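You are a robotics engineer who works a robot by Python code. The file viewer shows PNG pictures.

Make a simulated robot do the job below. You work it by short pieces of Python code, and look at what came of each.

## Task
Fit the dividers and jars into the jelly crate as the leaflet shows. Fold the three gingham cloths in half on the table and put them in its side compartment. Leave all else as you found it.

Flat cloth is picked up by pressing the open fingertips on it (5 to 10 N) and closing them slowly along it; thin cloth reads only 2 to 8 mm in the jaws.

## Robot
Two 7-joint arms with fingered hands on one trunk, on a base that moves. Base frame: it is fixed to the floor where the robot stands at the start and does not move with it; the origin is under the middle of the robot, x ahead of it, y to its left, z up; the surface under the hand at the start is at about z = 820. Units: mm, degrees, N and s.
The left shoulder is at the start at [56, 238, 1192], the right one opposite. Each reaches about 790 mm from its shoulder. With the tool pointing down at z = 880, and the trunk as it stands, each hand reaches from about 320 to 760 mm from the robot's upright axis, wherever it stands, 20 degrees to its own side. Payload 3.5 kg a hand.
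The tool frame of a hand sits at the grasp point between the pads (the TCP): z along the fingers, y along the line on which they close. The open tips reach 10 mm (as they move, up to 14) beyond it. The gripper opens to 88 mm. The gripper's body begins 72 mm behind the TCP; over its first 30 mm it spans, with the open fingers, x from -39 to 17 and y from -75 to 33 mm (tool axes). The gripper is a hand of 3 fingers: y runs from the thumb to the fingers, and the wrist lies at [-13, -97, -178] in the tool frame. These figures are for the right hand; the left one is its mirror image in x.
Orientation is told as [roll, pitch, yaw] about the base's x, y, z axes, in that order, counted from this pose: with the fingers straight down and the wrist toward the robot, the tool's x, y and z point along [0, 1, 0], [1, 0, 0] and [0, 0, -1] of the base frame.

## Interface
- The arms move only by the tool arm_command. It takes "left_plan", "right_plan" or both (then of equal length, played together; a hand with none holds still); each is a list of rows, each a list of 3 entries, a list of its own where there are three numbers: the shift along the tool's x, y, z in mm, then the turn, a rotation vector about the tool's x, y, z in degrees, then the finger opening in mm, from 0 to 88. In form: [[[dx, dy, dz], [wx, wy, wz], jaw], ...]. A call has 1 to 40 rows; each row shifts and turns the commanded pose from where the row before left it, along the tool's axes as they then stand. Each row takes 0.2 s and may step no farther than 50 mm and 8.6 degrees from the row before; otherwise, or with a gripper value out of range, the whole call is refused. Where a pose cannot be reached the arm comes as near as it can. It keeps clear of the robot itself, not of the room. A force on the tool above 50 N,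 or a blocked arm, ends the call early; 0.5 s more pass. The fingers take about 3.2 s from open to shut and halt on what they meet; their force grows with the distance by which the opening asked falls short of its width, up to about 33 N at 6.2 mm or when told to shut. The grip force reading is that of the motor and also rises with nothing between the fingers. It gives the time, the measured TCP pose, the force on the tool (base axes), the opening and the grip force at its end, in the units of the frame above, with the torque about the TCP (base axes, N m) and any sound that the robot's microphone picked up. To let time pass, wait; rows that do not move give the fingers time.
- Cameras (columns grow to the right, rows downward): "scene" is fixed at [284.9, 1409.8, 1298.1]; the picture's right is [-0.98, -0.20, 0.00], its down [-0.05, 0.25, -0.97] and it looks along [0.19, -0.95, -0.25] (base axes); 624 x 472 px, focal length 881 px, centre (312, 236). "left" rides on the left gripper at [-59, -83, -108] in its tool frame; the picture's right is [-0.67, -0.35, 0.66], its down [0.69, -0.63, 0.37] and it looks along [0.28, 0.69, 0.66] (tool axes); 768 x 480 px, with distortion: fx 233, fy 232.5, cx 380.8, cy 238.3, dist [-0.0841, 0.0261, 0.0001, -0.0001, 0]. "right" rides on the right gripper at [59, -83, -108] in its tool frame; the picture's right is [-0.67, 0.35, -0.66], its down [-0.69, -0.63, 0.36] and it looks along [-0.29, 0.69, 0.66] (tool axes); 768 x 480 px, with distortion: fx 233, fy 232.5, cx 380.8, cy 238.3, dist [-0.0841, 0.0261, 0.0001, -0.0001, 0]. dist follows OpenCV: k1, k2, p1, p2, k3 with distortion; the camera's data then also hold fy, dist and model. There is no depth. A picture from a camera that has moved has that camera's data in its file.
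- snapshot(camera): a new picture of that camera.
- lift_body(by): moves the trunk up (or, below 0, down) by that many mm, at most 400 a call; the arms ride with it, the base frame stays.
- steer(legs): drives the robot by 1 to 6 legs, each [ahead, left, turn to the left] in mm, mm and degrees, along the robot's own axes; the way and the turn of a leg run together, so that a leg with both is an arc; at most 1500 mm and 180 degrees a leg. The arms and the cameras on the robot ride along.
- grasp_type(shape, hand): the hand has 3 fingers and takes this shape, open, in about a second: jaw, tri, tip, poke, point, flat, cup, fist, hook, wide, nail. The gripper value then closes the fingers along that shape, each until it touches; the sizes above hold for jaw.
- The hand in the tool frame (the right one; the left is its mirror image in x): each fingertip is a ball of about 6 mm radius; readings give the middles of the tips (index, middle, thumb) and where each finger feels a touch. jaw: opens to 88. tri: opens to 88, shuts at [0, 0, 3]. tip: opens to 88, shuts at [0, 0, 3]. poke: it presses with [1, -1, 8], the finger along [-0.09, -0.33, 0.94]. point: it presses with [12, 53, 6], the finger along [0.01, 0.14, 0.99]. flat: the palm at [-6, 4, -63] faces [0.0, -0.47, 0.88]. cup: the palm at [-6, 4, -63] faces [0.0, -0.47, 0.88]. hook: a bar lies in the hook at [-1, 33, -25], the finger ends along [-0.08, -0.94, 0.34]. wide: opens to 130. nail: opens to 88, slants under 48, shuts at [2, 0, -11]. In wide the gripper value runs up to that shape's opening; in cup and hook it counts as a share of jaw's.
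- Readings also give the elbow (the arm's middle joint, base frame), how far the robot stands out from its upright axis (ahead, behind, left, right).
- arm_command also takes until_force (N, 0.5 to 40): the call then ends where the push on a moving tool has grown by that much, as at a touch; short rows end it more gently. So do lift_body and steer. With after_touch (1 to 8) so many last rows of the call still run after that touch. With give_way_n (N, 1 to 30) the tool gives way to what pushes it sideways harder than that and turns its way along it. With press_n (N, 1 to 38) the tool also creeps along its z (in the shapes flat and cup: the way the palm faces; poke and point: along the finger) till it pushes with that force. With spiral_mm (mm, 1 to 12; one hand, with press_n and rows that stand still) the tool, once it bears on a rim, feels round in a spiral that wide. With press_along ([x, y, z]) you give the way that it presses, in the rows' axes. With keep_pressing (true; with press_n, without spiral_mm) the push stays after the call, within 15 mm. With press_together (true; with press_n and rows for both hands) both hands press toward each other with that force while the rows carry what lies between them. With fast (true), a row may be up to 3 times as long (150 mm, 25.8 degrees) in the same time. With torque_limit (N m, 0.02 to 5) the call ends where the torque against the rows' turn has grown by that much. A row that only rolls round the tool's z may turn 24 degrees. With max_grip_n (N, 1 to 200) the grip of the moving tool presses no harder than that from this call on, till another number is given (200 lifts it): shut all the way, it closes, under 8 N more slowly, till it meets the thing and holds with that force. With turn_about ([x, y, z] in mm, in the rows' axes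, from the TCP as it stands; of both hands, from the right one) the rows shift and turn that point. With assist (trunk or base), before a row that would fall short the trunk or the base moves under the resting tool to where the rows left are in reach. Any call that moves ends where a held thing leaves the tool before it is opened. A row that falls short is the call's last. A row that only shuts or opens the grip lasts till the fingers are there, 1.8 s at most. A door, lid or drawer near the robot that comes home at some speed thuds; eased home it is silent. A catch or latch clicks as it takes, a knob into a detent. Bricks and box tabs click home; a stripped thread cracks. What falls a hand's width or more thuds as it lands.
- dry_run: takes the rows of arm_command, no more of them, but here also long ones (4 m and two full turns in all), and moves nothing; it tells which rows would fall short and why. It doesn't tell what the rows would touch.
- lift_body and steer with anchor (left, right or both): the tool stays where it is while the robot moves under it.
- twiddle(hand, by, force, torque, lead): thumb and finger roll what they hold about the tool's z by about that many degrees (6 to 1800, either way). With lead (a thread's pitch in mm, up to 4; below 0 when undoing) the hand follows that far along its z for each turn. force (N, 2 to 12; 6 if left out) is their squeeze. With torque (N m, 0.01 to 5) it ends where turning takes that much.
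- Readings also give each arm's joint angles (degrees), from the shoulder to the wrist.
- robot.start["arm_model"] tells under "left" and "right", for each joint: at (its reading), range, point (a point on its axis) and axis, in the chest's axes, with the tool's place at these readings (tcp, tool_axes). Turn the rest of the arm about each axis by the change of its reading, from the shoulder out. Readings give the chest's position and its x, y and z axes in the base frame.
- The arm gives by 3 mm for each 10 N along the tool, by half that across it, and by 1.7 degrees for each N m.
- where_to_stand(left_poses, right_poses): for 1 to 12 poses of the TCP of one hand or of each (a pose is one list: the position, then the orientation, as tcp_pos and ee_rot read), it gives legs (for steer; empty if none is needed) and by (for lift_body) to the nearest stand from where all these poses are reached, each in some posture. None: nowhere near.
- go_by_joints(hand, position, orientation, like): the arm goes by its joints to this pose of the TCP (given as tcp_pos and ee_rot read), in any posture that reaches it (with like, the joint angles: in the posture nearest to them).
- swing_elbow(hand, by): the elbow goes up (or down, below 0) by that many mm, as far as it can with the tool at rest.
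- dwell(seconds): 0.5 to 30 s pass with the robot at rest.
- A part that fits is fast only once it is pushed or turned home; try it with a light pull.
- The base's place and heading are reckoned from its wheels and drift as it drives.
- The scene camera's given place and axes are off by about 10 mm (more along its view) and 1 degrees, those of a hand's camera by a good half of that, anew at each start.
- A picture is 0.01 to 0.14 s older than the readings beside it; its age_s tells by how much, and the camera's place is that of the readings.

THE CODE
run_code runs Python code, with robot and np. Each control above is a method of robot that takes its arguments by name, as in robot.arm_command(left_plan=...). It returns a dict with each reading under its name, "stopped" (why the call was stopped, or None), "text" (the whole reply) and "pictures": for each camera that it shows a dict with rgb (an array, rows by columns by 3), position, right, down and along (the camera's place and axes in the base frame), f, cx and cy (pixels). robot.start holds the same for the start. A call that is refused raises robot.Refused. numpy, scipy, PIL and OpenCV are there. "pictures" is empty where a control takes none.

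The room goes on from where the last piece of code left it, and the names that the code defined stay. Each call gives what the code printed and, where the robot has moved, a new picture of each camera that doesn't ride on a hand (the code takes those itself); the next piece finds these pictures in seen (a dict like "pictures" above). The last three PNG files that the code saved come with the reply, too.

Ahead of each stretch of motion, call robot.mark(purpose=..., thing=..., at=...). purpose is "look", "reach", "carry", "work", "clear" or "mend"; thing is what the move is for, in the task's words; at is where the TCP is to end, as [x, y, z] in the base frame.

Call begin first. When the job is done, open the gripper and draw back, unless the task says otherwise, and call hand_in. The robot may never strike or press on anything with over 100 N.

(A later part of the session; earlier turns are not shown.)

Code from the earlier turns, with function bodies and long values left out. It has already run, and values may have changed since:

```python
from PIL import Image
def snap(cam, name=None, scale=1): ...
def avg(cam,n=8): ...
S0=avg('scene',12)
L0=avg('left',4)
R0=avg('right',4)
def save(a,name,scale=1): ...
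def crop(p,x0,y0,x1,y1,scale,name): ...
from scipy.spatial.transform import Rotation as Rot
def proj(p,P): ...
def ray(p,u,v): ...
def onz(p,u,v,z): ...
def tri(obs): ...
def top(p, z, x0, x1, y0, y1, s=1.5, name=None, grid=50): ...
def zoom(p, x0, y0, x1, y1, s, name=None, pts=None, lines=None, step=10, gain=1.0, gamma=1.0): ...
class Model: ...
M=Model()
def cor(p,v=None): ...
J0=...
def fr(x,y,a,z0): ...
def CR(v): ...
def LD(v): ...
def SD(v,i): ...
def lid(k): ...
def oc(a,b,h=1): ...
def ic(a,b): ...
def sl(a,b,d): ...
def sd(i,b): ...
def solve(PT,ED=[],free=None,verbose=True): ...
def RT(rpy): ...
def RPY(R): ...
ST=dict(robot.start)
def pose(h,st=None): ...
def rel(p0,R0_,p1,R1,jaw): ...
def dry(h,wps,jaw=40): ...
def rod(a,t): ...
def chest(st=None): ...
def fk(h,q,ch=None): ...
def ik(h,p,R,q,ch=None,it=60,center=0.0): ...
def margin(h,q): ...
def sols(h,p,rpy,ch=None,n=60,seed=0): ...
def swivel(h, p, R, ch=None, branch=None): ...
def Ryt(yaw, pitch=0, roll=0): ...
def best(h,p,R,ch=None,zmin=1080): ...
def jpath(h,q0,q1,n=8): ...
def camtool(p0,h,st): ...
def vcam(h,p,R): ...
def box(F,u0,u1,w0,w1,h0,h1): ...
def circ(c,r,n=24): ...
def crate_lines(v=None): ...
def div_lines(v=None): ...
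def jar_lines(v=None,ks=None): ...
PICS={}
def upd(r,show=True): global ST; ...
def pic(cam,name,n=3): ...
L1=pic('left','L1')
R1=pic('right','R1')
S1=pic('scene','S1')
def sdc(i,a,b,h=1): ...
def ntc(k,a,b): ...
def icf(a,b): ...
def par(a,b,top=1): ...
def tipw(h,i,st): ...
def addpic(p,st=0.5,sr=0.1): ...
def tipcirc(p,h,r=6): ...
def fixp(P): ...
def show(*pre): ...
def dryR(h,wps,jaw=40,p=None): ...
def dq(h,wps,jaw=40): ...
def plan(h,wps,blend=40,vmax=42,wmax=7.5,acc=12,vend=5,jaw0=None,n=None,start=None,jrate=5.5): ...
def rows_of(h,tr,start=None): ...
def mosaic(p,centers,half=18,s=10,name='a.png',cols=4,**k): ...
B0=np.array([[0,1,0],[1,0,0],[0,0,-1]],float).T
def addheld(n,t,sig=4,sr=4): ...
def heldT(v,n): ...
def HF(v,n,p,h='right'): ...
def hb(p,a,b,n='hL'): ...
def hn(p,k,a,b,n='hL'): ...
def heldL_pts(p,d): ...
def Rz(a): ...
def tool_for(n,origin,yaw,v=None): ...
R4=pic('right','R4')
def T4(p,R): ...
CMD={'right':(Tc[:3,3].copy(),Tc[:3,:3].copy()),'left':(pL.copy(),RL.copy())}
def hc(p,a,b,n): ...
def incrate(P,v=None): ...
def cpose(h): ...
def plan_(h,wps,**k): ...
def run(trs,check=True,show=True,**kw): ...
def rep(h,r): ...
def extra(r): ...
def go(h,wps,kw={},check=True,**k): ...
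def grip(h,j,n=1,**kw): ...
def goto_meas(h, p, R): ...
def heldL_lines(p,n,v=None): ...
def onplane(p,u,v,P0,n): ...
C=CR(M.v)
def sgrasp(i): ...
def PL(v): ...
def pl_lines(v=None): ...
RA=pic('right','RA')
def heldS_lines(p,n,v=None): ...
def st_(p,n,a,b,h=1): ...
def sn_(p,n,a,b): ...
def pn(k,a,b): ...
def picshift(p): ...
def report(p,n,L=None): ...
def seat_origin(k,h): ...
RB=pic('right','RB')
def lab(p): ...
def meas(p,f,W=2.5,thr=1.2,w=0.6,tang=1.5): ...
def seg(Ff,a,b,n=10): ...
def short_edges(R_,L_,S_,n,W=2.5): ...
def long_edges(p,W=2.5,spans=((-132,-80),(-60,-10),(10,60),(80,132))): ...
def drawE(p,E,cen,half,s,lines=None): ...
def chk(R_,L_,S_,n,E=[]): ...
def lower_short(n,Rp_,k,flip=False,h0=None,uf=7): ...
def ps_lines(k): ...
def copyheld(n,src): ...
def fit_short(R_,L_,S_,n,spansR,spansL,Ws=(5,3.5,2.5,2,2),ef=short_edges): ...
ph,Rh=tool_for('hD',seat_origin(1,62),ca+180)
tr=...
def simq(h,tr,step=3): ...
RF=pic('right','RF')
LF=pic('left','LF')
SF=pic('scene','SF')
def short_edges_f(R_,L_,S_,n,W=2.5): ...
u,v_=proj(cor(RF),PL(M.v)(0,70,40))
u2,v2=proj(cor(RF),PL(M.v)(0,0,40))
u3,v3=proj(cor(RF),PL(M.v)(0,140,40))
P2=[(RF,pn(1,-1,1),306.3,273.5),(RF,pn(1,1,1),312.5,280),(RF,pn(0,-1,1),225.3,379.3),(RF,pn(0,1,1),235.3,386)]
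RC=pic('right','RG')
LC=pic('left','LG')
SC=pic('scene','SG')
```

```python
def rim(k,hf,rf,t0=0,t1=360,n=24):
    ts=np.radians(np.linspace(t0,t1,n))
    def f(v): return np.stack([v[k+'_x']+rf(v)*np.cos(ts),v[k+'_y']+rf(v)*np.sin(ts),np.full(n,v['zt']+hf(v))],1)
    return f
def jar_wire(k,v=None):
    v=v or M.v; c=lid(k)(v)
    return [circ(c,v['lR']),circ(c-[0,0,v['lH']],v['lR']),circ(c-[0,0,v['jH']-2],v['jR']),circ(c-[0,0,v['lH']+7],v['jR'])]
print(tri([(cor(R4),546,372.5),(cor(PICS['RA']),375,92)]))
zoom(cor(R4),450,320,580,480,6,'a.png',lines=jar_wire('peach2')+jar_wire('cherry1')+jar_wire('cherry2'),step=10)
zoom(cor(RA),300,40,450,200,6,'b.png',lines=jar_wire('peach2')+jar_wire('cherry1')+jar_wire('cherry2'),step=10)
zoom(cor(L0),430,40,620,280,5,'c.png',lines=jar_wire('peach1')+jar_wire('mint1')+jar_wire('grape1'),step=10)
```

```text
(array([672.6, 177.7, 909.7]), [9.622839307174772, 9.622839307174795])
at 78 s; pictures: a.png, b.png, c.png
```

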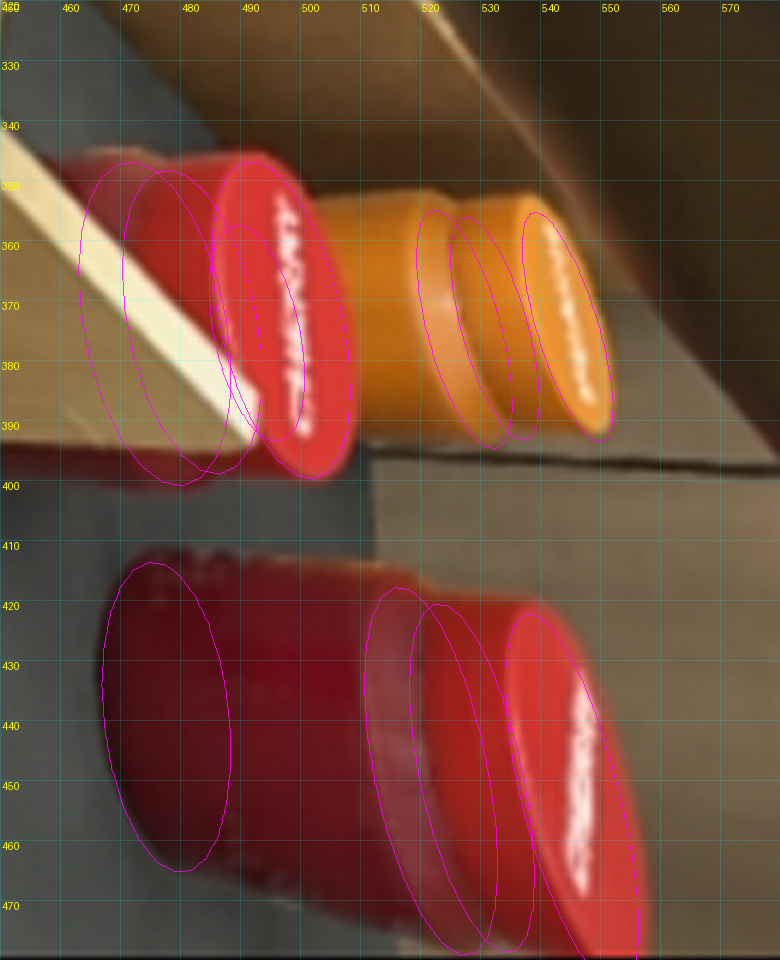

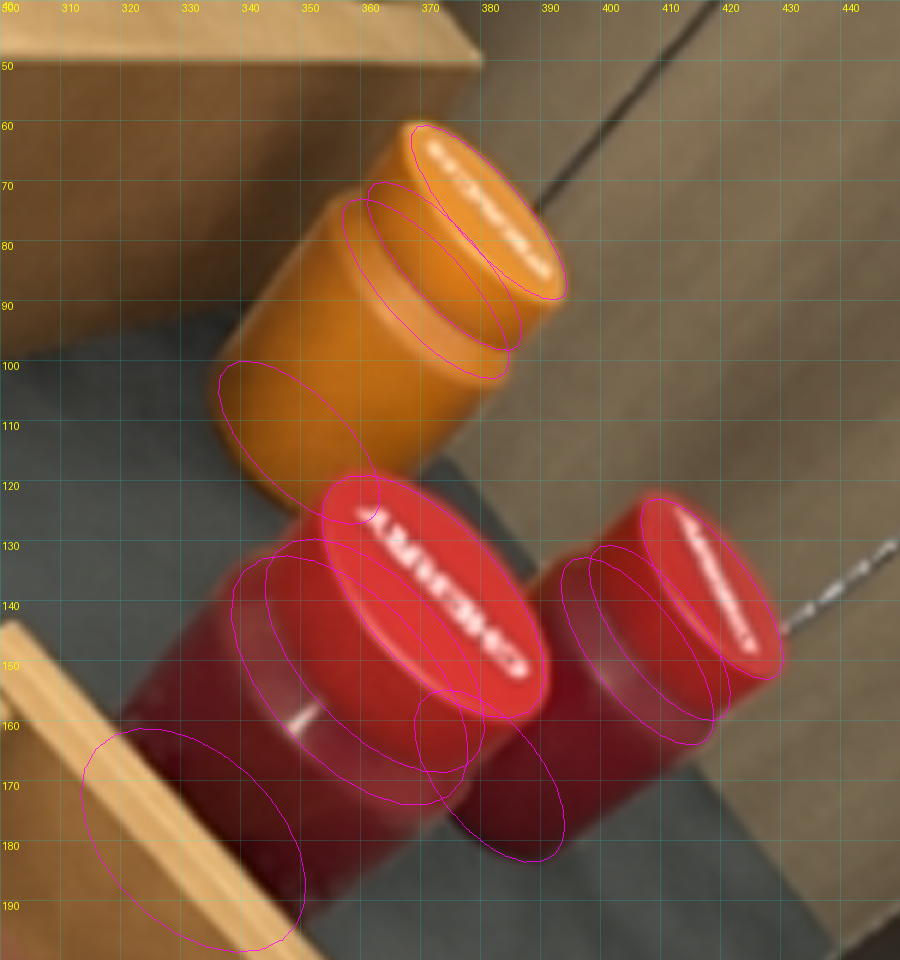

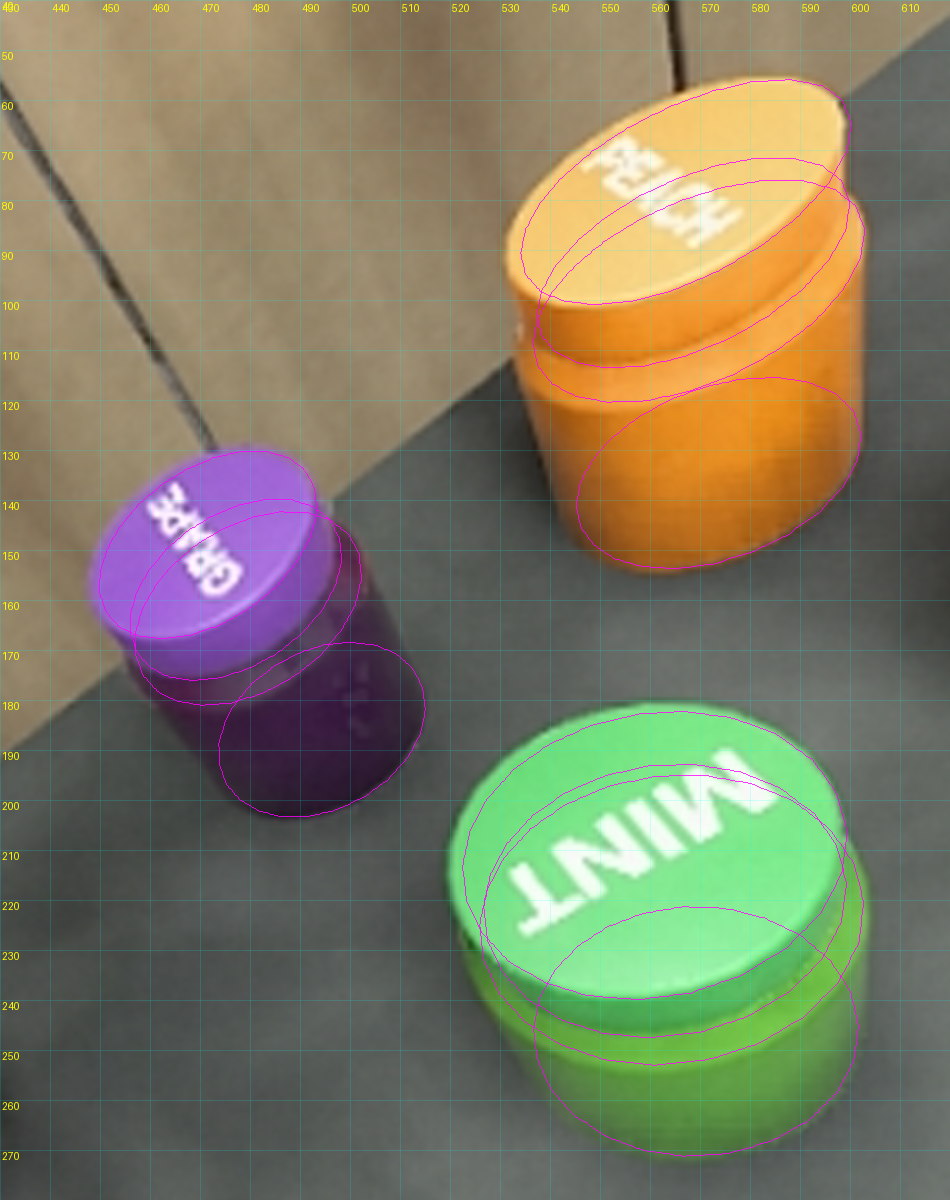

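```python
M.v['lR']=24.7; M.v['jR']=27.2; M.v['peach2_y']=192
def lidE(p,k,W=2.5): return meas(p,rim(k,lambda v:v['jH'],lambda v:v['lR'],0,345,24),W,thr=2.5,w=0.7,tang=0.7)
def sideE(p,k,W=2.5):
    c=cor(p)['position']; a=np.arctan2(M.v[k+'_y']-c[1],M.v[k+'_x']-c[0]); d=np.hypot(M.v[k+'_y']-c[1],M.v[k+'_x']-c[0]); E=[]
    for s_ in (1,-1):
        t=a+s_*(np.pi/2+np.arcsin(27/d)); hs=np.linspace(8,48,6)
        E+=meas(p,lambda v,t=t:np.stack([np.full(6,v[k+'_x']+v['jR']*np.cos(t)),np.full(6,v[k+'_y']+v['jR']*np.sin(t)),v['zt']+hs],1),W,thr=2,w=0.7)
    return E
views=dict(mint1=[L0,R0,L1,S1],mint2=[L1,S1],peach1=[L0,R0,R1,L1,S1],peach2=[R4,RA],grape1=[L0,R0,S1],grape2=[R0,L1,S1],cherry1=[L0,RA],cherry2=[RA,R4,S1,RB])
for it in range(3):
    E=[]
    for k,ps in views.items():
        for p in ps: E+=lidE(p,k,3 if it==0 else 2)
    for p,k in [(R0,'mint1'),(L0,'peach1'),(S1,'cherry2'),(S1,'mint2'),(L1,'mint2'),(R1,'peach1'),(RA,'peach2'),(L1,'mint1'),(R0,'mint2')]: E+=sideE(p,k,2)
    s=solve([(R0,lid('mint2'),379,298.5)],E,free=['jH','lR','jR']+[k+a for k in J0 for a in('_x','_y')],verbose=it==2)
```

```text
jH=78.0(0.2) lR=25.0(0.1) jR=27.6(0.1) mint1_x=584.6(0.3) mint1_y=-50.3(0.3) mint2_x=437.8(0.4) mint2_y=-451.7(0.6) peach1_x=676.1(0.2) peach1_y=-150.7(0.1) peach2_x=732.1(1.2) peach2_y=191.5(0.3) grape1_x=698.4(0.6) grape1_y=-54.7(0.5) grape2_x=575.6(0.8) grape2_y=-156.5(0.7) cherry1_x=683.8(0.7) cherry1_y=101.6(0.6) cherry2_x=589.1(0.3) cherry2_y=150.8(0.3)
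at 78 s; pictures: none, as the robot has not moved
```

```python
Sc=cor(S0)
br=tri([(Sc,248,285.5),(cor(L0),300,385.3)]); print('leaflet bottom right',br)
print('stand corner',tri([(Sc,266.3,287),(cor(L0),313,402)]), onz(Sc,262,341,821))
for z in (1080,1100,1120,1150): print(onz(Sc,147.6,95.2,z), incrate(onz(Sc,147.6,95.2,z)))
print(incrate(br[0]))
def cell(i,j,h=0): return CR(M.v)(105-70*i+0.5,88.6+(35.3 if j=='L' else -35.3),h)
def jarp(k): return np.array([M.v[k+'_x'],M.v[k+'_y'],M.v['zt']+72])
def score(h,p,R):
    a=best(h,p,R); b=best(h,p+[0,0,100],R); return int(min(a[0],b[0]))
for h,k,c,ys,yp in [('left','peach2',cell(1,'L',83),(-30,-10,10,30),(-110,-80,-55)),('left','cherry1',cell(3,'L',83),(-30,-10,10),(-145,-120,-100,-80)),('right','grape1',cell(2,'L',83),(-20,0,20,40),(35,60,80))]:
    print(h,k,ys,yp)
    for roll in (-20,-10,0,10,20):
        for pit in (0,5):
            print('  ',roll,pit,[score(h,jarp(k),Ryt(y,pit,roll)) for y in ys],[score(h,c,Ryt(y,pit,roll)) for y in yp])
```

```text
leaflet bottom right (array([611.5, 276.1, 902.1]), [1.023687511919727, 1.0236875119198565])
stand corner (array([587.6, 263.1, 896.9]), [1.8806748222316318, 1.8806748222317524]) [593.  277.1 821. ]
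[1041.3 -444.2 1080. ] [ 760.2 -371.5  258.9]
[ 972.5 -274.8 1100. ] [ 662.4 -217.1  278.9]
[ 903.6 -105.5 1120. ] [564.5 -62.7 298.9]
[ 800.3  148.5 1150. ] [417.8 169.  328.9]
[209.3 261.   80.9]
left peach2 (-30, -10, 10, 30) (-110, -80, -55)
   -20 0 [-1, -1, 28, 38] [5, 25, 30]
   -20 5 [-1, -1, 38, 44] [3, 23, 29]
   -10 0 [-1, -1, 24, 24] [14, 34, 24]
   -10 5 [-1, 20, 36, 34] [12, 32, 22]
   0 0 [-1, -1, 9, -1] [23, 27, 18]
   0 5 [-1, 29, 31, -1] [20, 27, 16]
   10 0 [-1, 14, -1, -1] [31, 20, 12]
   10 5 [27, 33, 19, -1] [28, 20, 10]
   20 0 [29, 16, -1, -1] [26, 13, 6]
   20 5 [38, 33, -1, -1] [27, 13, 5]
left cherry1 (-30, -10, 10) (-145, -120, -100, -80)
   -20 0 [-1, 44, 55] [0, 6, 14, 12]
   -20 5 [24, 50, 57] [-1, 3, 12, 12]
   -10 0 [31, 47, 52] [5, 13, 11, 5]
   -10 5 [40, 53, 54] [0, 9, 13, 6]
   0 0 [41, 48, 46] [9, 11, 5, -1]
   0 5 [48, 54, 49] [4, 13, 7, -1]
   10 0 [48, 47, 36] [12, 6, -1, -1]
   10 5 [54, 50, 42] [8, 8, 0, -1]
   20 0 [50, 43, 15] [10, 0, -1, -1]
   20 5 [53, 46, 31] [10, 4, -1, -1]
right grape1 (-20, 0, 20, 40) (35, 60, 80)
   -20 0 [-1, -1, 30, 39] [18, 27, 33]
   -20 5 [-1, 9, 39, 46] [18, 28, 34]
   -10 0 [-1, 12, 31, 28] [24, 31, 35]
   -10 5 [-1, 32, 41, 38] [24, 32, 37]
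   0 0 [-1, 30, 28, -1] [29, 35, 37]
   0 5 [26, 40, 39, 23] [30, 36, 39]
   10 0 [35, 36, 21, -1] [34, 38, 38]
   10 5 [41, 44, 35, -1] [34, 38, 40]
   20 0 [45, 39, -1, -1] [36, 40, 37]
   20 5 [47, 46, 25, -1] [33, 41, 39]
at 78 s; pictures: none, as the robot has not moved
```

```python
def jgrasp(h,k,yaw,pit=2,roll=0,depth=8.5):
    R=Ryt(yaw,pit,roll); c=lid(k)(M.v)-[0,0,depth]
    return c-R@np.array([-1.5 if h=='right' else 1.5,0,2.5]),R
robot.mark(purpose='clear',thing='short divider',at=(CMD['right'][0]+[0,0,50]).tolist())
r=grip('right',24,1)
pg,Rg=jgrasp('right','mint1',70); pc,Rc=CMD['right']
robot.mark(purpose='reach',thing='mint jar',at=pg.tolist())
r=go('right',[(pc+[0,0,30],Rc,24),(pc+[15,-15,85],Rc,26),(pg+[-8,5,62],Rg,68),(pg,Rg,68)],blend=[0,45,40],wmax=8.2)
R9=pic('right','R11'); L9=pic('left','L11')
zoom(cor(L9),330,90,630,260,5,'b.png',lines=pl_lines()+ps_lines(-1)+ps_lines(0)+ps_lines(1),step=0,gamma=0.8)
zoom(cor(R9),200,130,520,420,3,'a.png',lines=jar_wire('mint1')+tipcirc(R9,'right'),step=0,gamma=0.8)
```

```text
t 79.9 None
  right [310.5, 177.9, 860.5] [-0.2, -3.6, 173.2] F [0.6, 0.4, 0.1] M [-0.36, 0.13, 0.13] gap 22.9 gf 0.2 q [  84.  -12.  -81.   43.  151. -105.  -75.] elb [302.0, -78.0, 1108.0]
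t 84.0 stopped: None 19 rows
  right [583.0, -49.6, 893.3] [0.2, -2.1, 70.4] F [1.4, 0.7, -0.3] M [-0.11, 0.05, 0.13] gap 69.5 gf 0.1 q [ 77.  38. -77.  67. 120. -50. -24.] elb [341.0, -328.0, 1138.0]
    err [-0.2  0.3  0.2] [0.2 0.1 0.4]
at 84 s; pictures: scene, b.png, a.png
```

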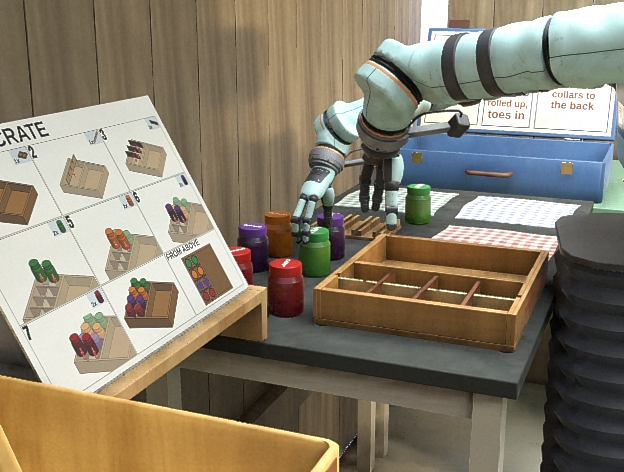

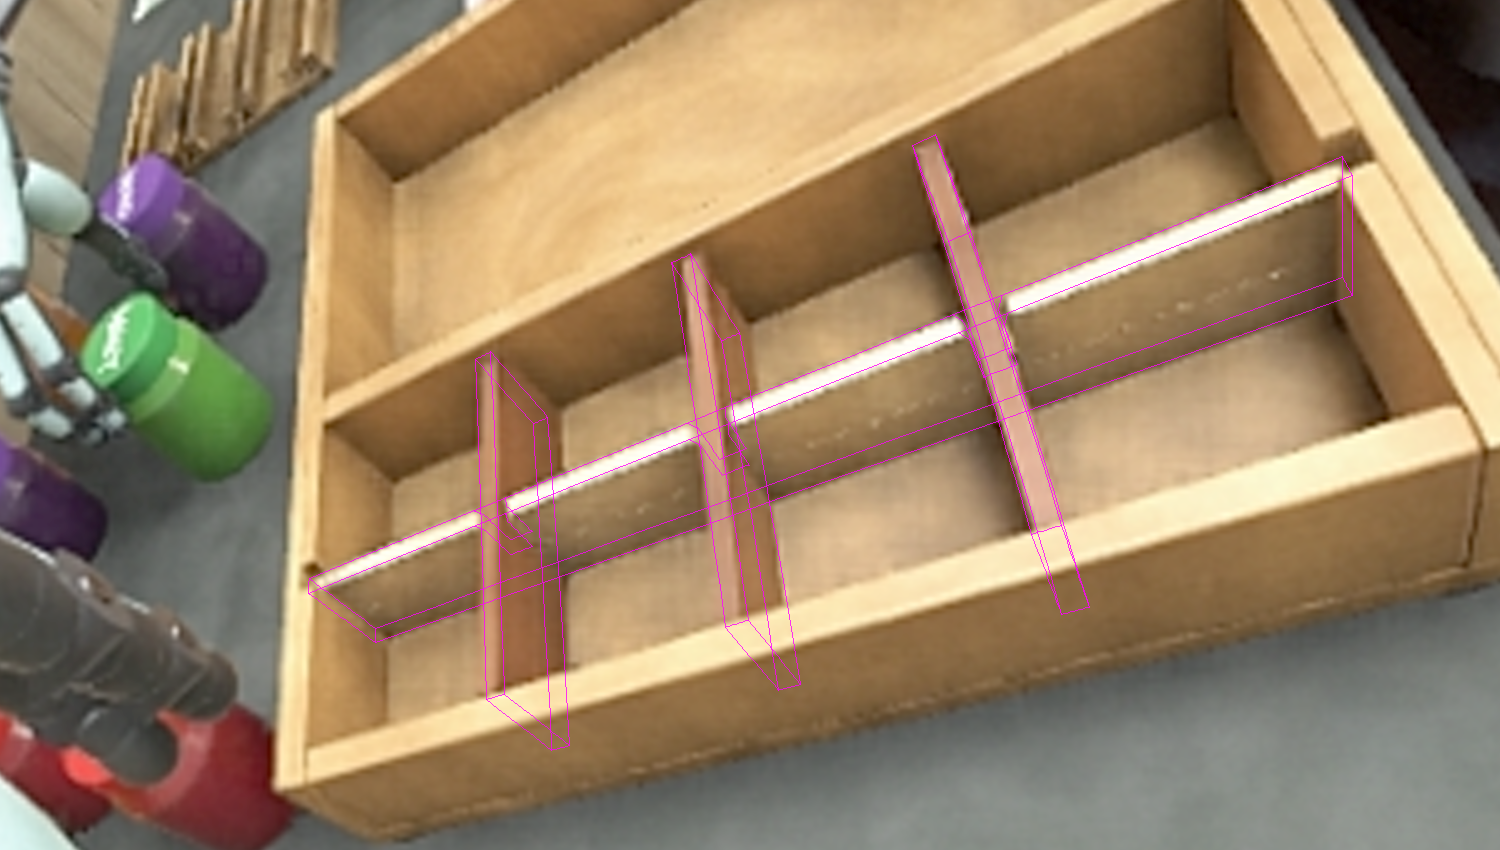

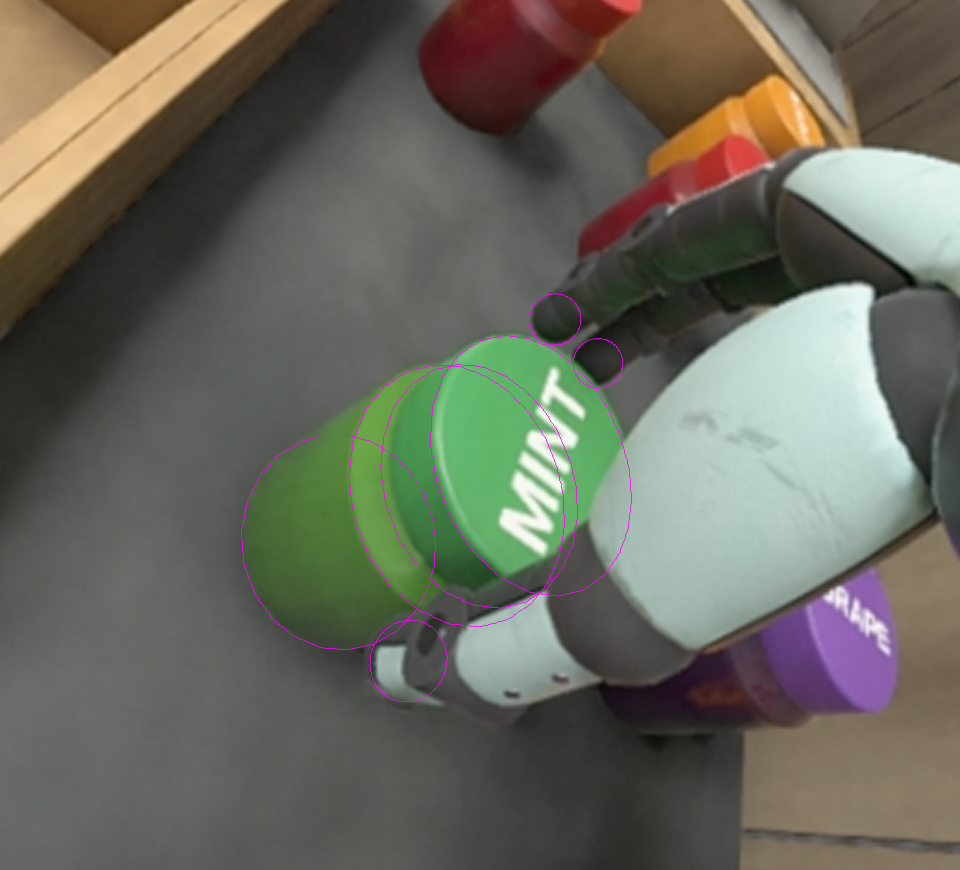

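```python
def hold_jar(h,k):
    p,R=pose(h); n='h'+k; yaw=np.degrees(np.arctan2(R[1,1],R[0,1]))
    t=R.T@(lid(k)(M.v)-[0,0,M.v['jH']]-p); B=R.T@Rz(yaw); rv=np.degrees(Rot.from_matrix(B0.T@B).as_rotvec())
    for a,x,y in zip('xyz',t,rv): M.add(f'{n}_t{a}',x,3 if a!='z' else 1); M.add(f'{n}_r{a}',y,3)
    return n
def held_jar_wire(p,n,h):
    F=HF(M.v,n,p,h); ts=np.linspace(0,2*np.pi,33)
    return [[F(r*np.cos(t),r*np.sin(t),z) for t in ts] for r,z in ((25,78),(25,62),(27.6,55),(27.6,2))]
def jar_fit(n,h,Ph,others,verbose=True):
    def ring(r,z,t0,t1,m):
        ts=np.linspace(t0,t1,m)
        return lambda v: (lambda F:np.array([F(r*np.cos(t),r*np.sin(t),z) for t in ts]))(HF(v,n,Ph,h))
    for W in (4,3,2,2):
        E=[]; F=HF(M.v,n,Ph,h); o=F(0,0,0); A=np.stack([F(1,0,0)-o,F(0,1,0)-o,F(0,0,1)-o],1)
        for p in [Ph]+others:
            c=A.T@(cor(p)['position']-o); a=np.arctan2(c[1],c[0]); d=np.hypot(c[0],c[1]); b=np.arccos(27.6/d); Wp=W if p is Ph else max(1.5,W*0.6)
            if p is Ph:
                sg=1 if h=='right' else -1
                E+=meas(p,ring(27.4,1.5,a-1.2*sg*0.6,a+1.25*sg,14),Wp,thr=2,tang=0.7)
                E+=meas(p,ring(25,78,a-0.3*sg,a+2.2*sg,16),Wp,thr=2,tang=0.7)
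                ss=[sg]
            else:
                E+=meas(p,ring(27.4,1.5,a-1.2,a+1.2,10),Wp,thr=2,tang=0.7); ss=[1,-1]
            for s_ in ss:
                t=a+s_*b; E+=meas(p,seg(lambda v:HF(v,n,Ph,h),(27.6*np.cos(t),27.6*np.sin(t),6),(27.6*np.cos(t),27.6*np.sin(t),48),8),Wp,thr=2)
        solve([],E,free=[f'{n}_t{a}' for a in 'xyz']+[f'{n}_rx',f'{n}_ry'],verbose=False)
    F=HF(M.v,n,Ph,h); print(n,'bottom',incrate(F(0,0,0)),'top',incrate(F(0,0,78)),'t',heldT(M.v,n)[0],[round(M.v[f'{n}_r{a}'],1) for a in 'xy'])
    ln=held_jar_wire(Ph,n,h); im=Image.new('RGB',(1560,520))
    for i,p in enumerate([Ph]+others):
        c=cor(p); q=proj(c,np.array([x for l in ln for x in l])); half=int(np.ptp(q,axis=0).max()/2+14); cen=(q.max(0)+q.min(0))/2
        im.paste(drawE(p,E,cen,half,260/half,ln),(520*i,0))
    im.save('a.png')
r=grip('right',0,2); print(r['right_fingertips'])
n=hold_jar('right','mint1'); pc,Rc=CMD['right']
ph,Rh=tool_for(n,cell(0,'L',63),65)
robot.mark(purpose='carry',thing='mint jar',at=(ph-[0,0,52]).tolist())
r=go('right',[(pc+[0,0,20],Rc,0),(pc+[0,0,85],Rc,0),(ph+[0,0,25],Rh,0),(ph,Rh,0)],blend=[0,45,22],acc=10,vmax=38)
print(r['right_fingertips'])
Rj=pic('right','Rj'); Lj=pic('left','Lj'); Sj=pic('scene','Sj')
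jar_fit(n,'right',Rj,[Lj,Sj]); print(incrate(cell(0,'L')))
```

```text
t 86.4 None
  right [583.1, -49.5, 893.5] [0.1, -2.0, 70.4] F [1.2, 1.0, -0.7] M [-0.06, 0.02, 0.15] gap 34.4 gf 33.1 q [ 77.  38. -77.  67. 120. -50. -24.] elb [341.0, -328.0, 1138.0]
  > right_touch: [[6.2, 23.0, 2.8], [-7.8, 23.6, 2.7], [-0.5, -25.3, 3.8]]
[[7.1, 26.2, 2.8], [-9.3, 26.9, 3.1], [-0.2, -28.0, 2.6]]
t 89.1 stopped: None 12 rows
  right [482.3, 161.0, 956.8] [-0.1, -1.9, 65.3] F [1.9, -0.2, -0.5] M [-0.27, 0.34, 0.18] gap 33.6 gf 33.4 q [100.  19. -93.  79.  95. -39.  32.] elb [361.0, -200.0, 1221.0]
    err [-1.3  0.4  0.3] [-0.2 -0.1  0.3]
  > right_touch: [[4.6, 23.7, 2.6], [-7.7, 22.7, 3.2], [3.1, -24.6, 3.2]]
[[4.8, 25.1, 2.5], [-10.1, 26.0, 2.5], [3.7, -27.6, 3.3]]
hmint1 bottom [101.9 125.4  62.4] top [104.3 123.7 140.3] t [ 0.9 -1.9 73.3] [2.1, 1.1]
[105.5 123.9   0. ]
at 89 s; pictures: scene, a.png
```

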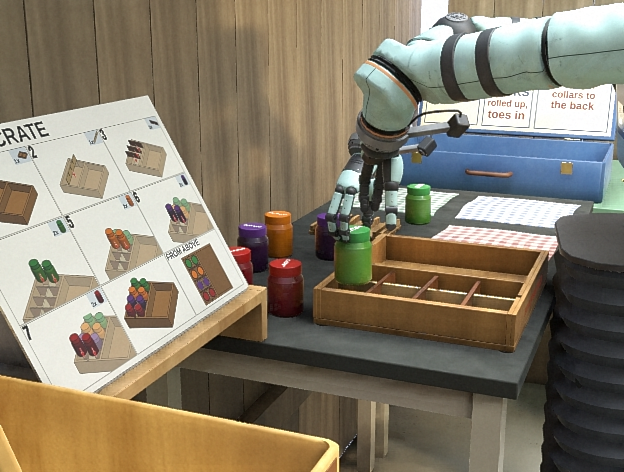

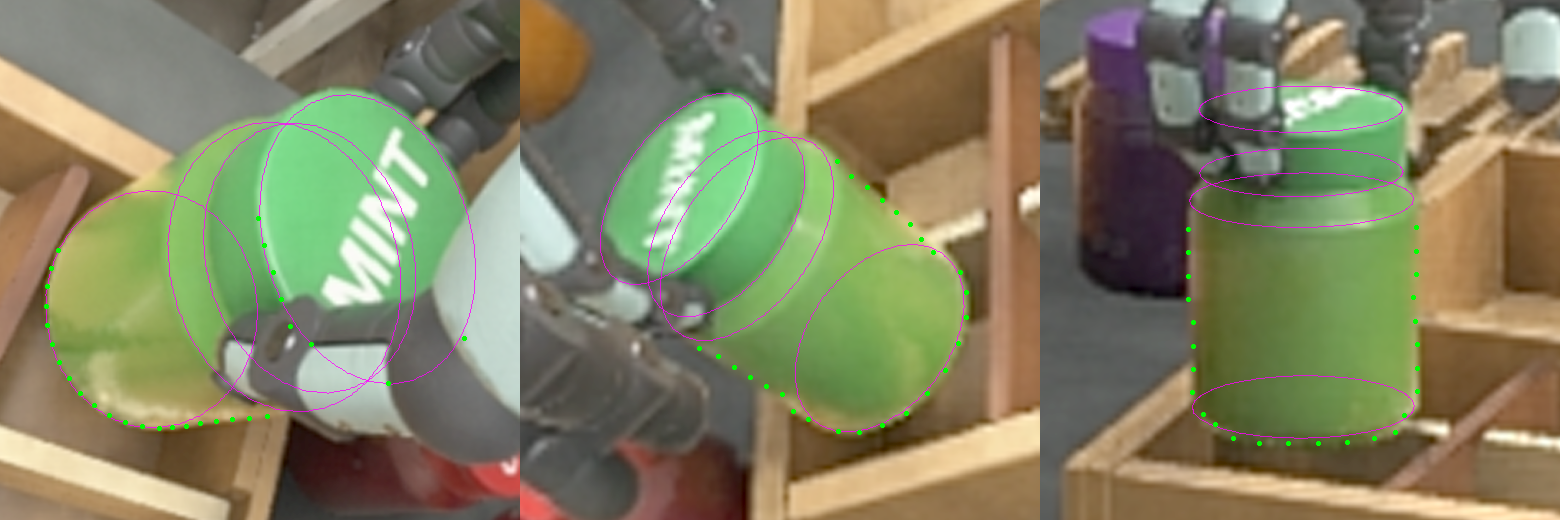

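```python
def jar_fit(n,h,Ph,others,verbose=True):
    def ring(r,z,t0,t1,m):
        ts=np.linspace(t0,t1,m)
        return lambda v: (lambda F:np.array([F(r*np.cos(t),r*np.sin(t),z) for t in ts]))(HF(v,n,Ph,h))
    for W in (4,3,2,2):
        E=[]; F=HF(M.v,n,Ph,h); o=F(0,0,0); A=np.stack([F(1,0,0)-o,F(0,1,0)-o,F(0,0,1)-o],1)
        for p in [Ph]+others:
            c=A.T@(cor(p)['position']-o); a=np.arctan2(c[1],c[0]); d=np.hypot(c[0],c[1]); b=np.arccos(27.6/d); Wp=W if p is Ph else max(1.5,W*0.6)
            if p is Ph:
                sg=-1 if h=='right' else 1
                E+=meas(p,ring(27.4,1.5,a-1.1,a+1.1,14),Wp,thr=2,tang=0.7)
                E+=meas(p,ring(25,78,a,a+2.0*sg,16),Wp,thr=2,tang=0.7)
                ss=[(sg,48),(-sg,20)]
            else:
                E+=meas(p,ring(27.4,1.5,a-1.2,a+1.2,10),Wp,thr=2,tang=0.7,w=1.0); ss=[(1,48),(-1,48)]
            for s_,top_ in ss:
                t=a+s_*b; E+=meas(p,seg(lambda v:HF(v,n,Ph,h),(27.6*np.cos(t),27.6*np.sin(t),6),(27.6*np.cos(t),27.6*np.sin(t),top_),8),Wp,thr=2)
        solve([],E,free=[f'{n}_t{a}' for a in 'xyz']+[f'{n}_rx',f'{n}_ry'],verbose=False)
    F=HF(M.v,n,Ph,h); print(n,'bottom',incrate(F(0,0,0)),'top',incrate(F(0,0,78)),'t',heldT(M.v,n)[0],[round(M.v[f'{n}_r{a}'],1) for a in 'xy'])
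    ln=held_jar_wire(Ph,n,h); im=Image.new('RGB',(1560,520))
    for i,p in enumerate([Ph]+others):
        c=cor(p); q=proj(c,np.array([x for l in ln for x in l])); half=int(np.ptp(q,axis=0).max()/2+14); cen=(q.max(0)+q.min(0))/2
        im.paste(drawE(p,E,cen,half,260/half,ln),(520*i,0))
    im.save('a.png')
jar_fit(n,'right',Rj,[Lj,Sj])
def lower_jar(h,n,i,j,uf=6):
    p,R=pose(h); t,B=heldT(M.v,n); W=R@B; yaw=np.degrees(np.arctan2(W[1,0],W[0,0])); h0=incrate(p+R@t)[2]
    tr=[]
    ph,Rh=tool_for(n,cell(i,j,min(h0-1,60)),yaw); pc,Rc=goto_meas(h,ph,Rh)
    tr=plan_(h,[(pc,Rc,0)],n=2); D=min(h0-1,60)-9.5
    tr+=[(pc-[0,0,d],Rc,0) for d in np.r_[np.linspace(5,D-4,int(np.ceil((D-9)/4.95))+1),D-2,D]]
    r=run({h:tr},until_force=uf); p,R=pose(h); print('bottom',incrate(p+R@t)); return r
r=lower_jar('right',n,0,'L')
```

```text
hmint1 bottom [101.9 125.2  62.8] top [103.3 124.7 140.8] t [ 0.9 -2.1 72.9] [1.2, 1.8]
t 92.2 stopped: None 14 rows
  right [484.2, 159.3, 905.3] [-1.1, -2.0, 65.4] F [2.1, 0.7, 3.2] M [-0.16, 0.22, 0.17] gap 33.2 gf 32.9 q [ 95.  16. -95.  75.  87. -36.  32.] elb [360.0, -193.0, 1187.0]
    err [-1.5 -0.   2.1] [ 0.1 -0.1  0.4]
  > right_touch: [[4.1, 21.8, 3.0], [-9.0, 23.7, 2.7], [-3.0, -24.2, 3.0]]
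bottom [105.3 123.7  11.3]
at 92 s; pictures: scene, a.png
```

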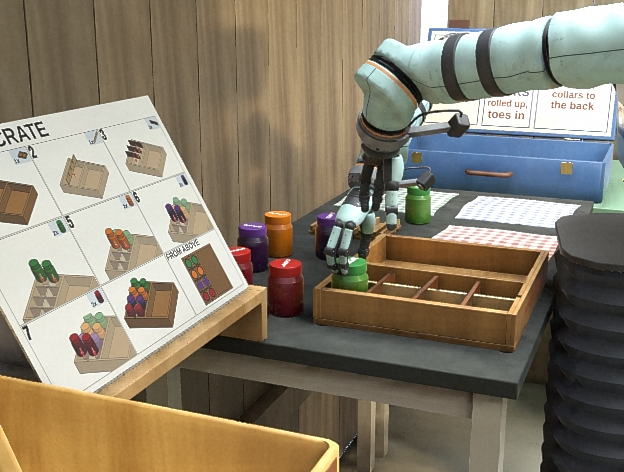

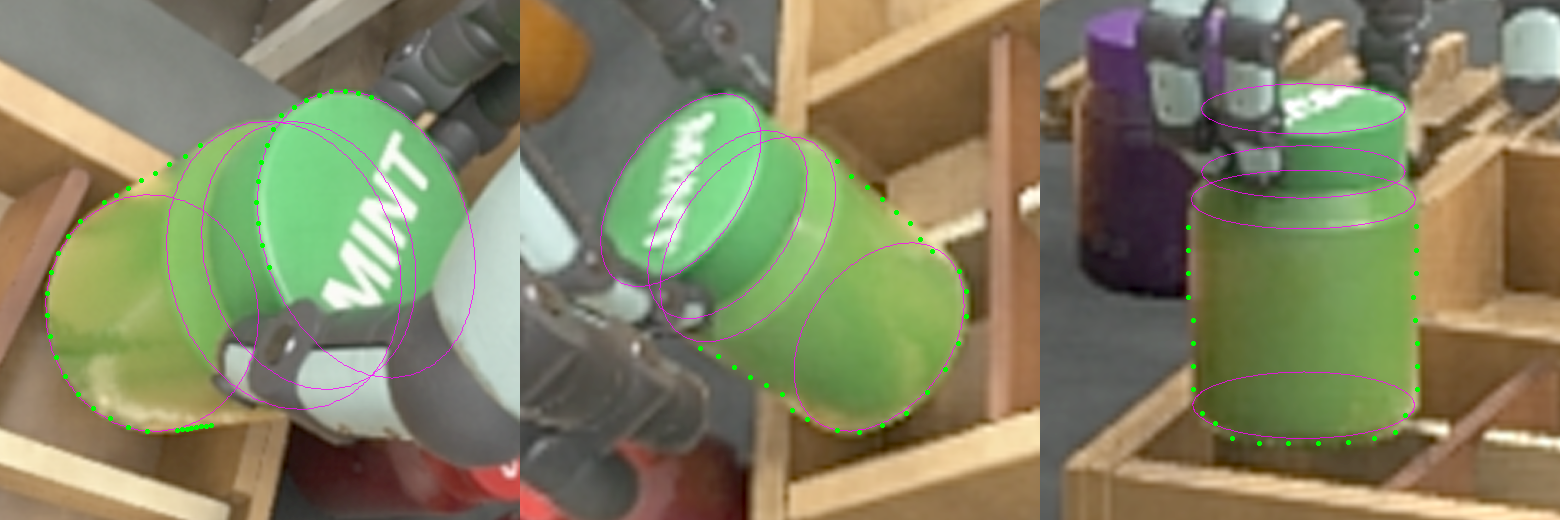

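```python
def release(h,thing,j=63):
    robot.mark(purpose='clear',thing=thing,at=(CMD[h][0]+[0,0,50]).tolist())
    return grip(h,j,1)
r=release('right','mint jar')
pg,Rg=jgrasp('right','mint2',35); pc,Rc=CMD['right']
robot.mark(purpose='reach',thing='mint jar',at=pg.tolist())
r=go('right',[(pc+[0,0,20],Rc,63),(pc+[0,-10,60],Rc,63),(pg+[0,8,65],Rg,68),(pg,Rg,68)],blend=[0,35,40])
R9=pic('right','R12'); zoom(cor(R9),200,130,520,420,2,'b.png',lines=jar_wire('mint2')+tipcirc(R9,'right'),step=0,gamma=0.8)
r=grip('right',0,2,max_grip_n=16); print(r['right_fingertips'])
```

```text
t 94.3 None
  right [484.6, 159.3, 905.6] [-1.2, -1.9, 65.4] F [0.4, 1.4, 0.0] M [-0.14, 0.07, 0.08] gap 64.9 gf 0.1 q [ 95.  16. -95.  75.  87. -36.  32.] elb [360.0, -193.0, 1187.0]
t 99.5 stopped: None 20 rows
  right [438.3, -451.6, 894.2] [-0.1, -2.2, 35.5] F [1.5, 0.6, 1.7] M [-0.15, 0.33, 0.17] gap 69.1 gf 0.0 q [ 64.  98. -94.  97. 155. -26. -60.] elb [129.0, -527.0, 1243.0]
    err [ 1.5 -1.1  1.1] [ 0.  -0.2  0.5]
t 101.3 None
  right [438.1, -451.1, 893.6] [-0.1, -2.2, 35.5] F [1.8, 0.8, 1.8] M [-0.21, 0.25, 0.18] gap 41.2 gf 15.3 q [ 64.  98. -94.  97. 155. -26. -60.] elb [129.0, -527.0, 1243.0]
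  > right_touch: [[4.6, 23.0, 2.9], [-8.3, 22.5, 2.5], [1.0, -25.6, 3.9]]
[[4.6, 26.1, 2.6], [-10.8, 26.5, 3.2], [-0.2, -29.3, 2.8]]
at 101 s; pictures: scene, b.png
```

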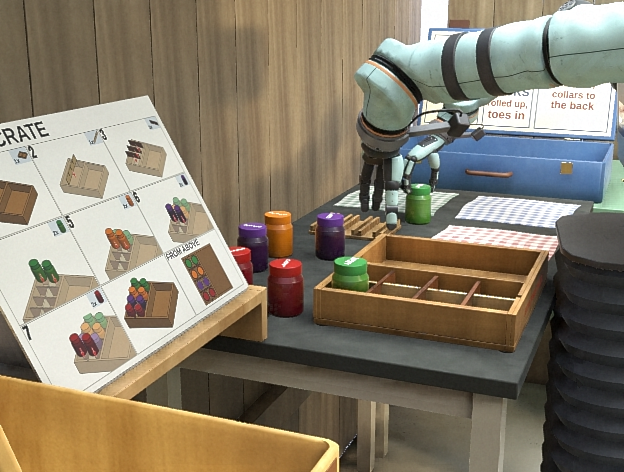

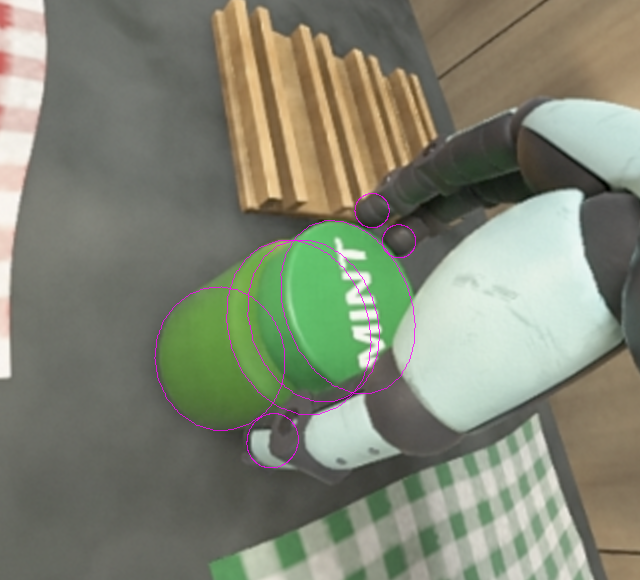

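```python
def carry_jar(h,k,i,j,yaw,thing,zc=None,via=None,others=('left','scene')):
    n=hold_jar(h,k); pc,Rc=CMD[h]
    ph,Rh=tool_for(n,cell(i,j,63),yaw); zc=zc or ph[2]+22
    robot.mark(purpose='carry',thing=thing,at=(ph-[0,0,52]).tolist())
    wps=[(pc+[0,0,20],Rc,0),([pc[0],pc[1],zc],Rc,0)]+[([*q,zc],None,0) for q in (via or [])]+[([ph[0],ph[1],zc],Rh,0),(ph,Rh,0)]
    r=go(h,wps,blend=[0,40]+[50]*len(via or [])+[16],acc=10,vmax=38); print(r[h+'_fingertips'])
    Ph=pic(h,'Pj'); oth=[pic(c,'Oj'+c) for c in others]
    jar_fit(n,h,Ph,oth); print('cell',incrate(cell(i,j))); return n
n=carry_jar('right','mint2',0,'R',35,'mint jar')
```

```text
t 106.5 stopped: None 20 rows
  right [472.0, 90.0, 957.4] [-0.2, -2.2, 35.5] F [0.6, 0.8, -1.4] M [-0.19, 0.06, -0.02] gap 40.3 gf 16.0 q [ 96.  29. -90. 100.  69. -64.  90.] elb [362.0, -255.0, 1218.0]
    err [-0.8 -0.8  0.8] [-0.1 -0.1  0.5]
  > right_touch: [[4.1, 21.5, 2.8], [-7.5, 23.1, 5.1], [-0.7, -25.2, 3.3]]
[[5.6, 25.2, 3.0], [-8.8, 25.7, 4.1], [-0.2, -29.3, 2.8]]
hmint2 bottom [105.1  52.3  64.1] top [105.1  51.2 142.1] t [-0.3 -3.3 72.1] [0.8, 1.6]
cell [105.5  53.3   0. ]
at 106 s; pictures: scene, a.png
```

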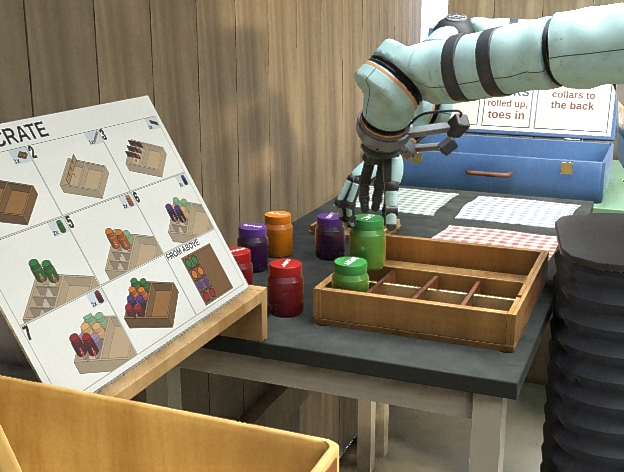

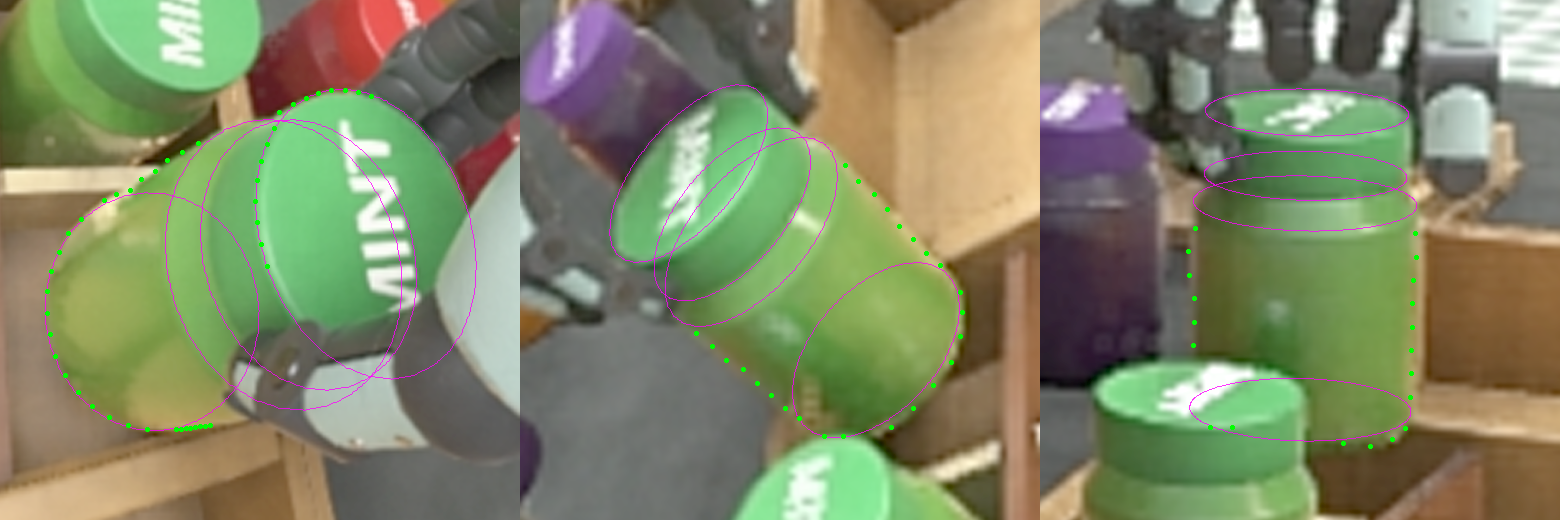

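```python
r=lower_jar('right',n,0,'R')
r=release('right','mint jar')
def board_dist(P):
    q=incrate(P); a=np.array([209,81.]); b=np.array([365,345.]); x=np.array([q[0],q[2]]); t=np.clip((x-a)@(b-a)/((b-a)@(b-a)),0,1)
    d=np.linalg.norm(x-(a+t*(b-a))); return np.hypot(d,max(0,261-q[1]))
def hand_spheres(h,p,R):
    s=1 if h=='right' else -1
    L=[((0,40,0),15),((0,-40,0),12),((-5*s,40,-45),22),((0,-45,-40),18),((-10*s,0,-80),32),((-11*s,-45,-105),40),((-13*s,-65,-135),48),((-13*s,-97,-178),55),((59*s,-83,-108),25)]
    return [(p+R@np.array(c,float),r) for c,r in L]
def clear_board(h,tr):
    q=np.array(ST[h+'_joint angles'],float); out=[]
    for p,R,j in tr:
        q,e,pts=ik(h,p,R,q,it=10)
        sp=hand_spheres(h,p,R)+[(pts[3]+t*(pts[5]-pts[3]),50) for t in (0,.3,.6)]
        out.append(round(min(board_dist(c)-r for c,r in sp)))
    return out
pgL,RgL=jgrasp('left','peach2',-10,5,10); pgR,RgR=jgrasp('right','peach1',15); pc,Rc=CMD['right']
trL=plan_('left',[(C(130,200,175),None,None),(pgL+[-12,0,55],RgL,68),(pgL,RgL,68)],blend=[70,35],vmax=36)
trR=plan_('right',[(pc+[0,0,20],Rc,63),(pc+[5,-10,55],Rc,63),(pgR+[-8,8,60],RgR,68),(pgR,RgR,68)],blend=[0,30,35],n=len(trL))
print(len(trL),clear_board('left',trL)); simq('left',trL)
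print(min(np.linalg.norm(a-b)-r1-r2 for (p,R,_),(p2,R2,_) in zip(trL,trR) for a,r1 in hand_spheres('left',p,R) for b,r2 in hand_spheres('right',p2,R2)))
print(robot.dry_run(left_plan=rows_of('left',trL,CMD['left']),right_plan=rows_of('right',trR,CMD['right']))['text'])
```

```text
t 109.6 stopped: None 14 rows
  right [472.2, 93.3, 905.3] [-0.7, -2.0, 35.5] F [2.0, 0.8, 2.2] M [-0.14, -0.09, 0.25] gap 39.5 gf 16.0 q [ 90.  25. -92.  96.  62. -62.  91.] elb [362.0, -246.0, 1180.0]
    err [-1.4  0.6  3.3] [ 0.2 -0.3  0.5]
  > right_touch: [[4.0, 22.8, 3.9], [-8.0, 23.0, 4.9], [-0.5, -25.5, 3.3]]
bottom [105.  55.  12.]
t 111.7 None
  right [472.6, 93.1, 905.6] [-0.7, -1.9, 35.5] F [1.1, -0.4, -0.1] M [-0.16, 0.0, 0.29] gap 63.8 gf 0.0 q [ 91.  25. -92.  96.  62. -62.  91.] elb [362.0, -246.0, 1180.0]
14 [191, 172, 148, 125, 103, 83, 68, 56, 43, 35, 36, 33, 29, 28]
0 [ 429.  317. 1027.] [ 68.  97. -68. 111. 142. -59. -33.] 0 elbow [ 141.  525. 1256.] wrist [ 400.  410. 1205.]
3 [ 493.  259. 1006.] [ 75.  84. -74. 109. 112. -49.  -0.] 0 elbow [ 204.  503. 1235.] wrist [ 434.  337. 1184.]
6 [581. 218. 982.] [ 81.  67. -79.  96.  87. -49.  33.] 0 elbow [ 276.  450. 1214.] wrist [ 492.  269. 1157.]
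9 [677. 198. 958.] [ 83.  48. -81.  70.  76. -53.  48.] 0 elbow [ 333.  370. 1186.] wrist [ 569.  216. 1129.]
12 [729. 190. 902.] [ 81.  30. -82.  40.  75. -46.  42.] 0 elbow [ 354.  285. 1143.] wrist [ 616.  191. 1071.]
13 [732. 190. 893.] [ 81.  27. -81.  36.  75. -44.  39.] 0 elbow [ 354.  276. 1136.] wrist [ 618.  191. 1061.]
117.80799410435836
every row is in reach
left fingertips at the last pose, as now bent (base frame): [[779.0, 176.0, 894.0], [782.0, 190.0, 896.0], [682.0, 198.0, 887.0]]
right fingertips at the last pose, as now bent (base frame): [[710.0, -134.0, 893.0], [715.0, -148.0, 892.0], [638.0, -159.0, 890.0]]
at 112 s; pictures: scene
```

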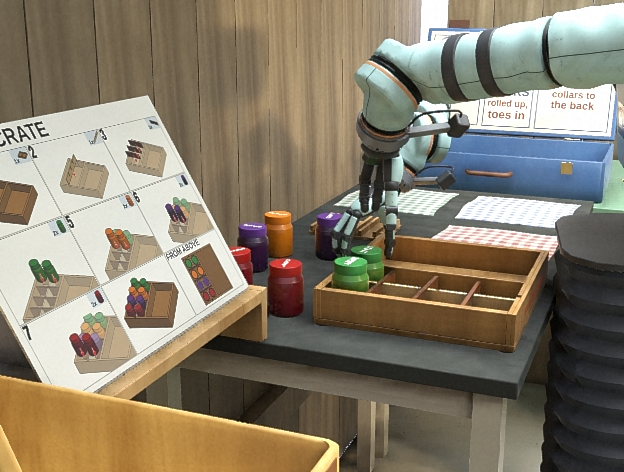

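```python
robot.mark(purpose='reach',thing='peach jars',at=pgL.tolist())
r=run({'left':trL,'right':trR},check=False)
La=pic('left','La'); Ra=pic('right','Ra')
im=Image.new('RGB',(1440,760))
im.paste(zoom(cor(La),260,130,560,440,2.4,lines=jar_wire('peach2')+tipcirc(La,'left'),step=0,gamma=0.8),(0,0))
im.paste(zoom(cor(Ra),200,130,500,440,2.4,lines=jar_wire('peach1')+tipcirc(Ra,'right'),step=0,gamma=0.8),(720,0)); im.save('a.png')
```

```text
t 115.7 stopped: None 14 rows
  left [732.1, 189.5, 892.2] [10.1, -5.0, -10.3] F [-1.1, -1.2, 2.2] M [0.16, -0.03, 0.11] gap 70.1 gf 0.1 q [ 80.  29. -79.  39.  72. -45.  41.] elb [352.0, 284.0, 1137.0]
    err [ 0.5 -0.1 -0.6] [ 0.1 -0.  -0.3]
  right [675.1, -148.3, 893.9] [0.0, -2.2, 15.4] F [2.4, 1.0, 0.2] M [-0.26, 0.22, 0.11] gap 68.2 gf 0.0 q [ 83.  40. -89.  62.  80. -42.  50.] elb [344.0, -333.0, 1165.0]
    err [-0.5  0.9  0.8] [ 0.1 -0.2  0.4]
at 116 s; pictures: scene, a.png
```

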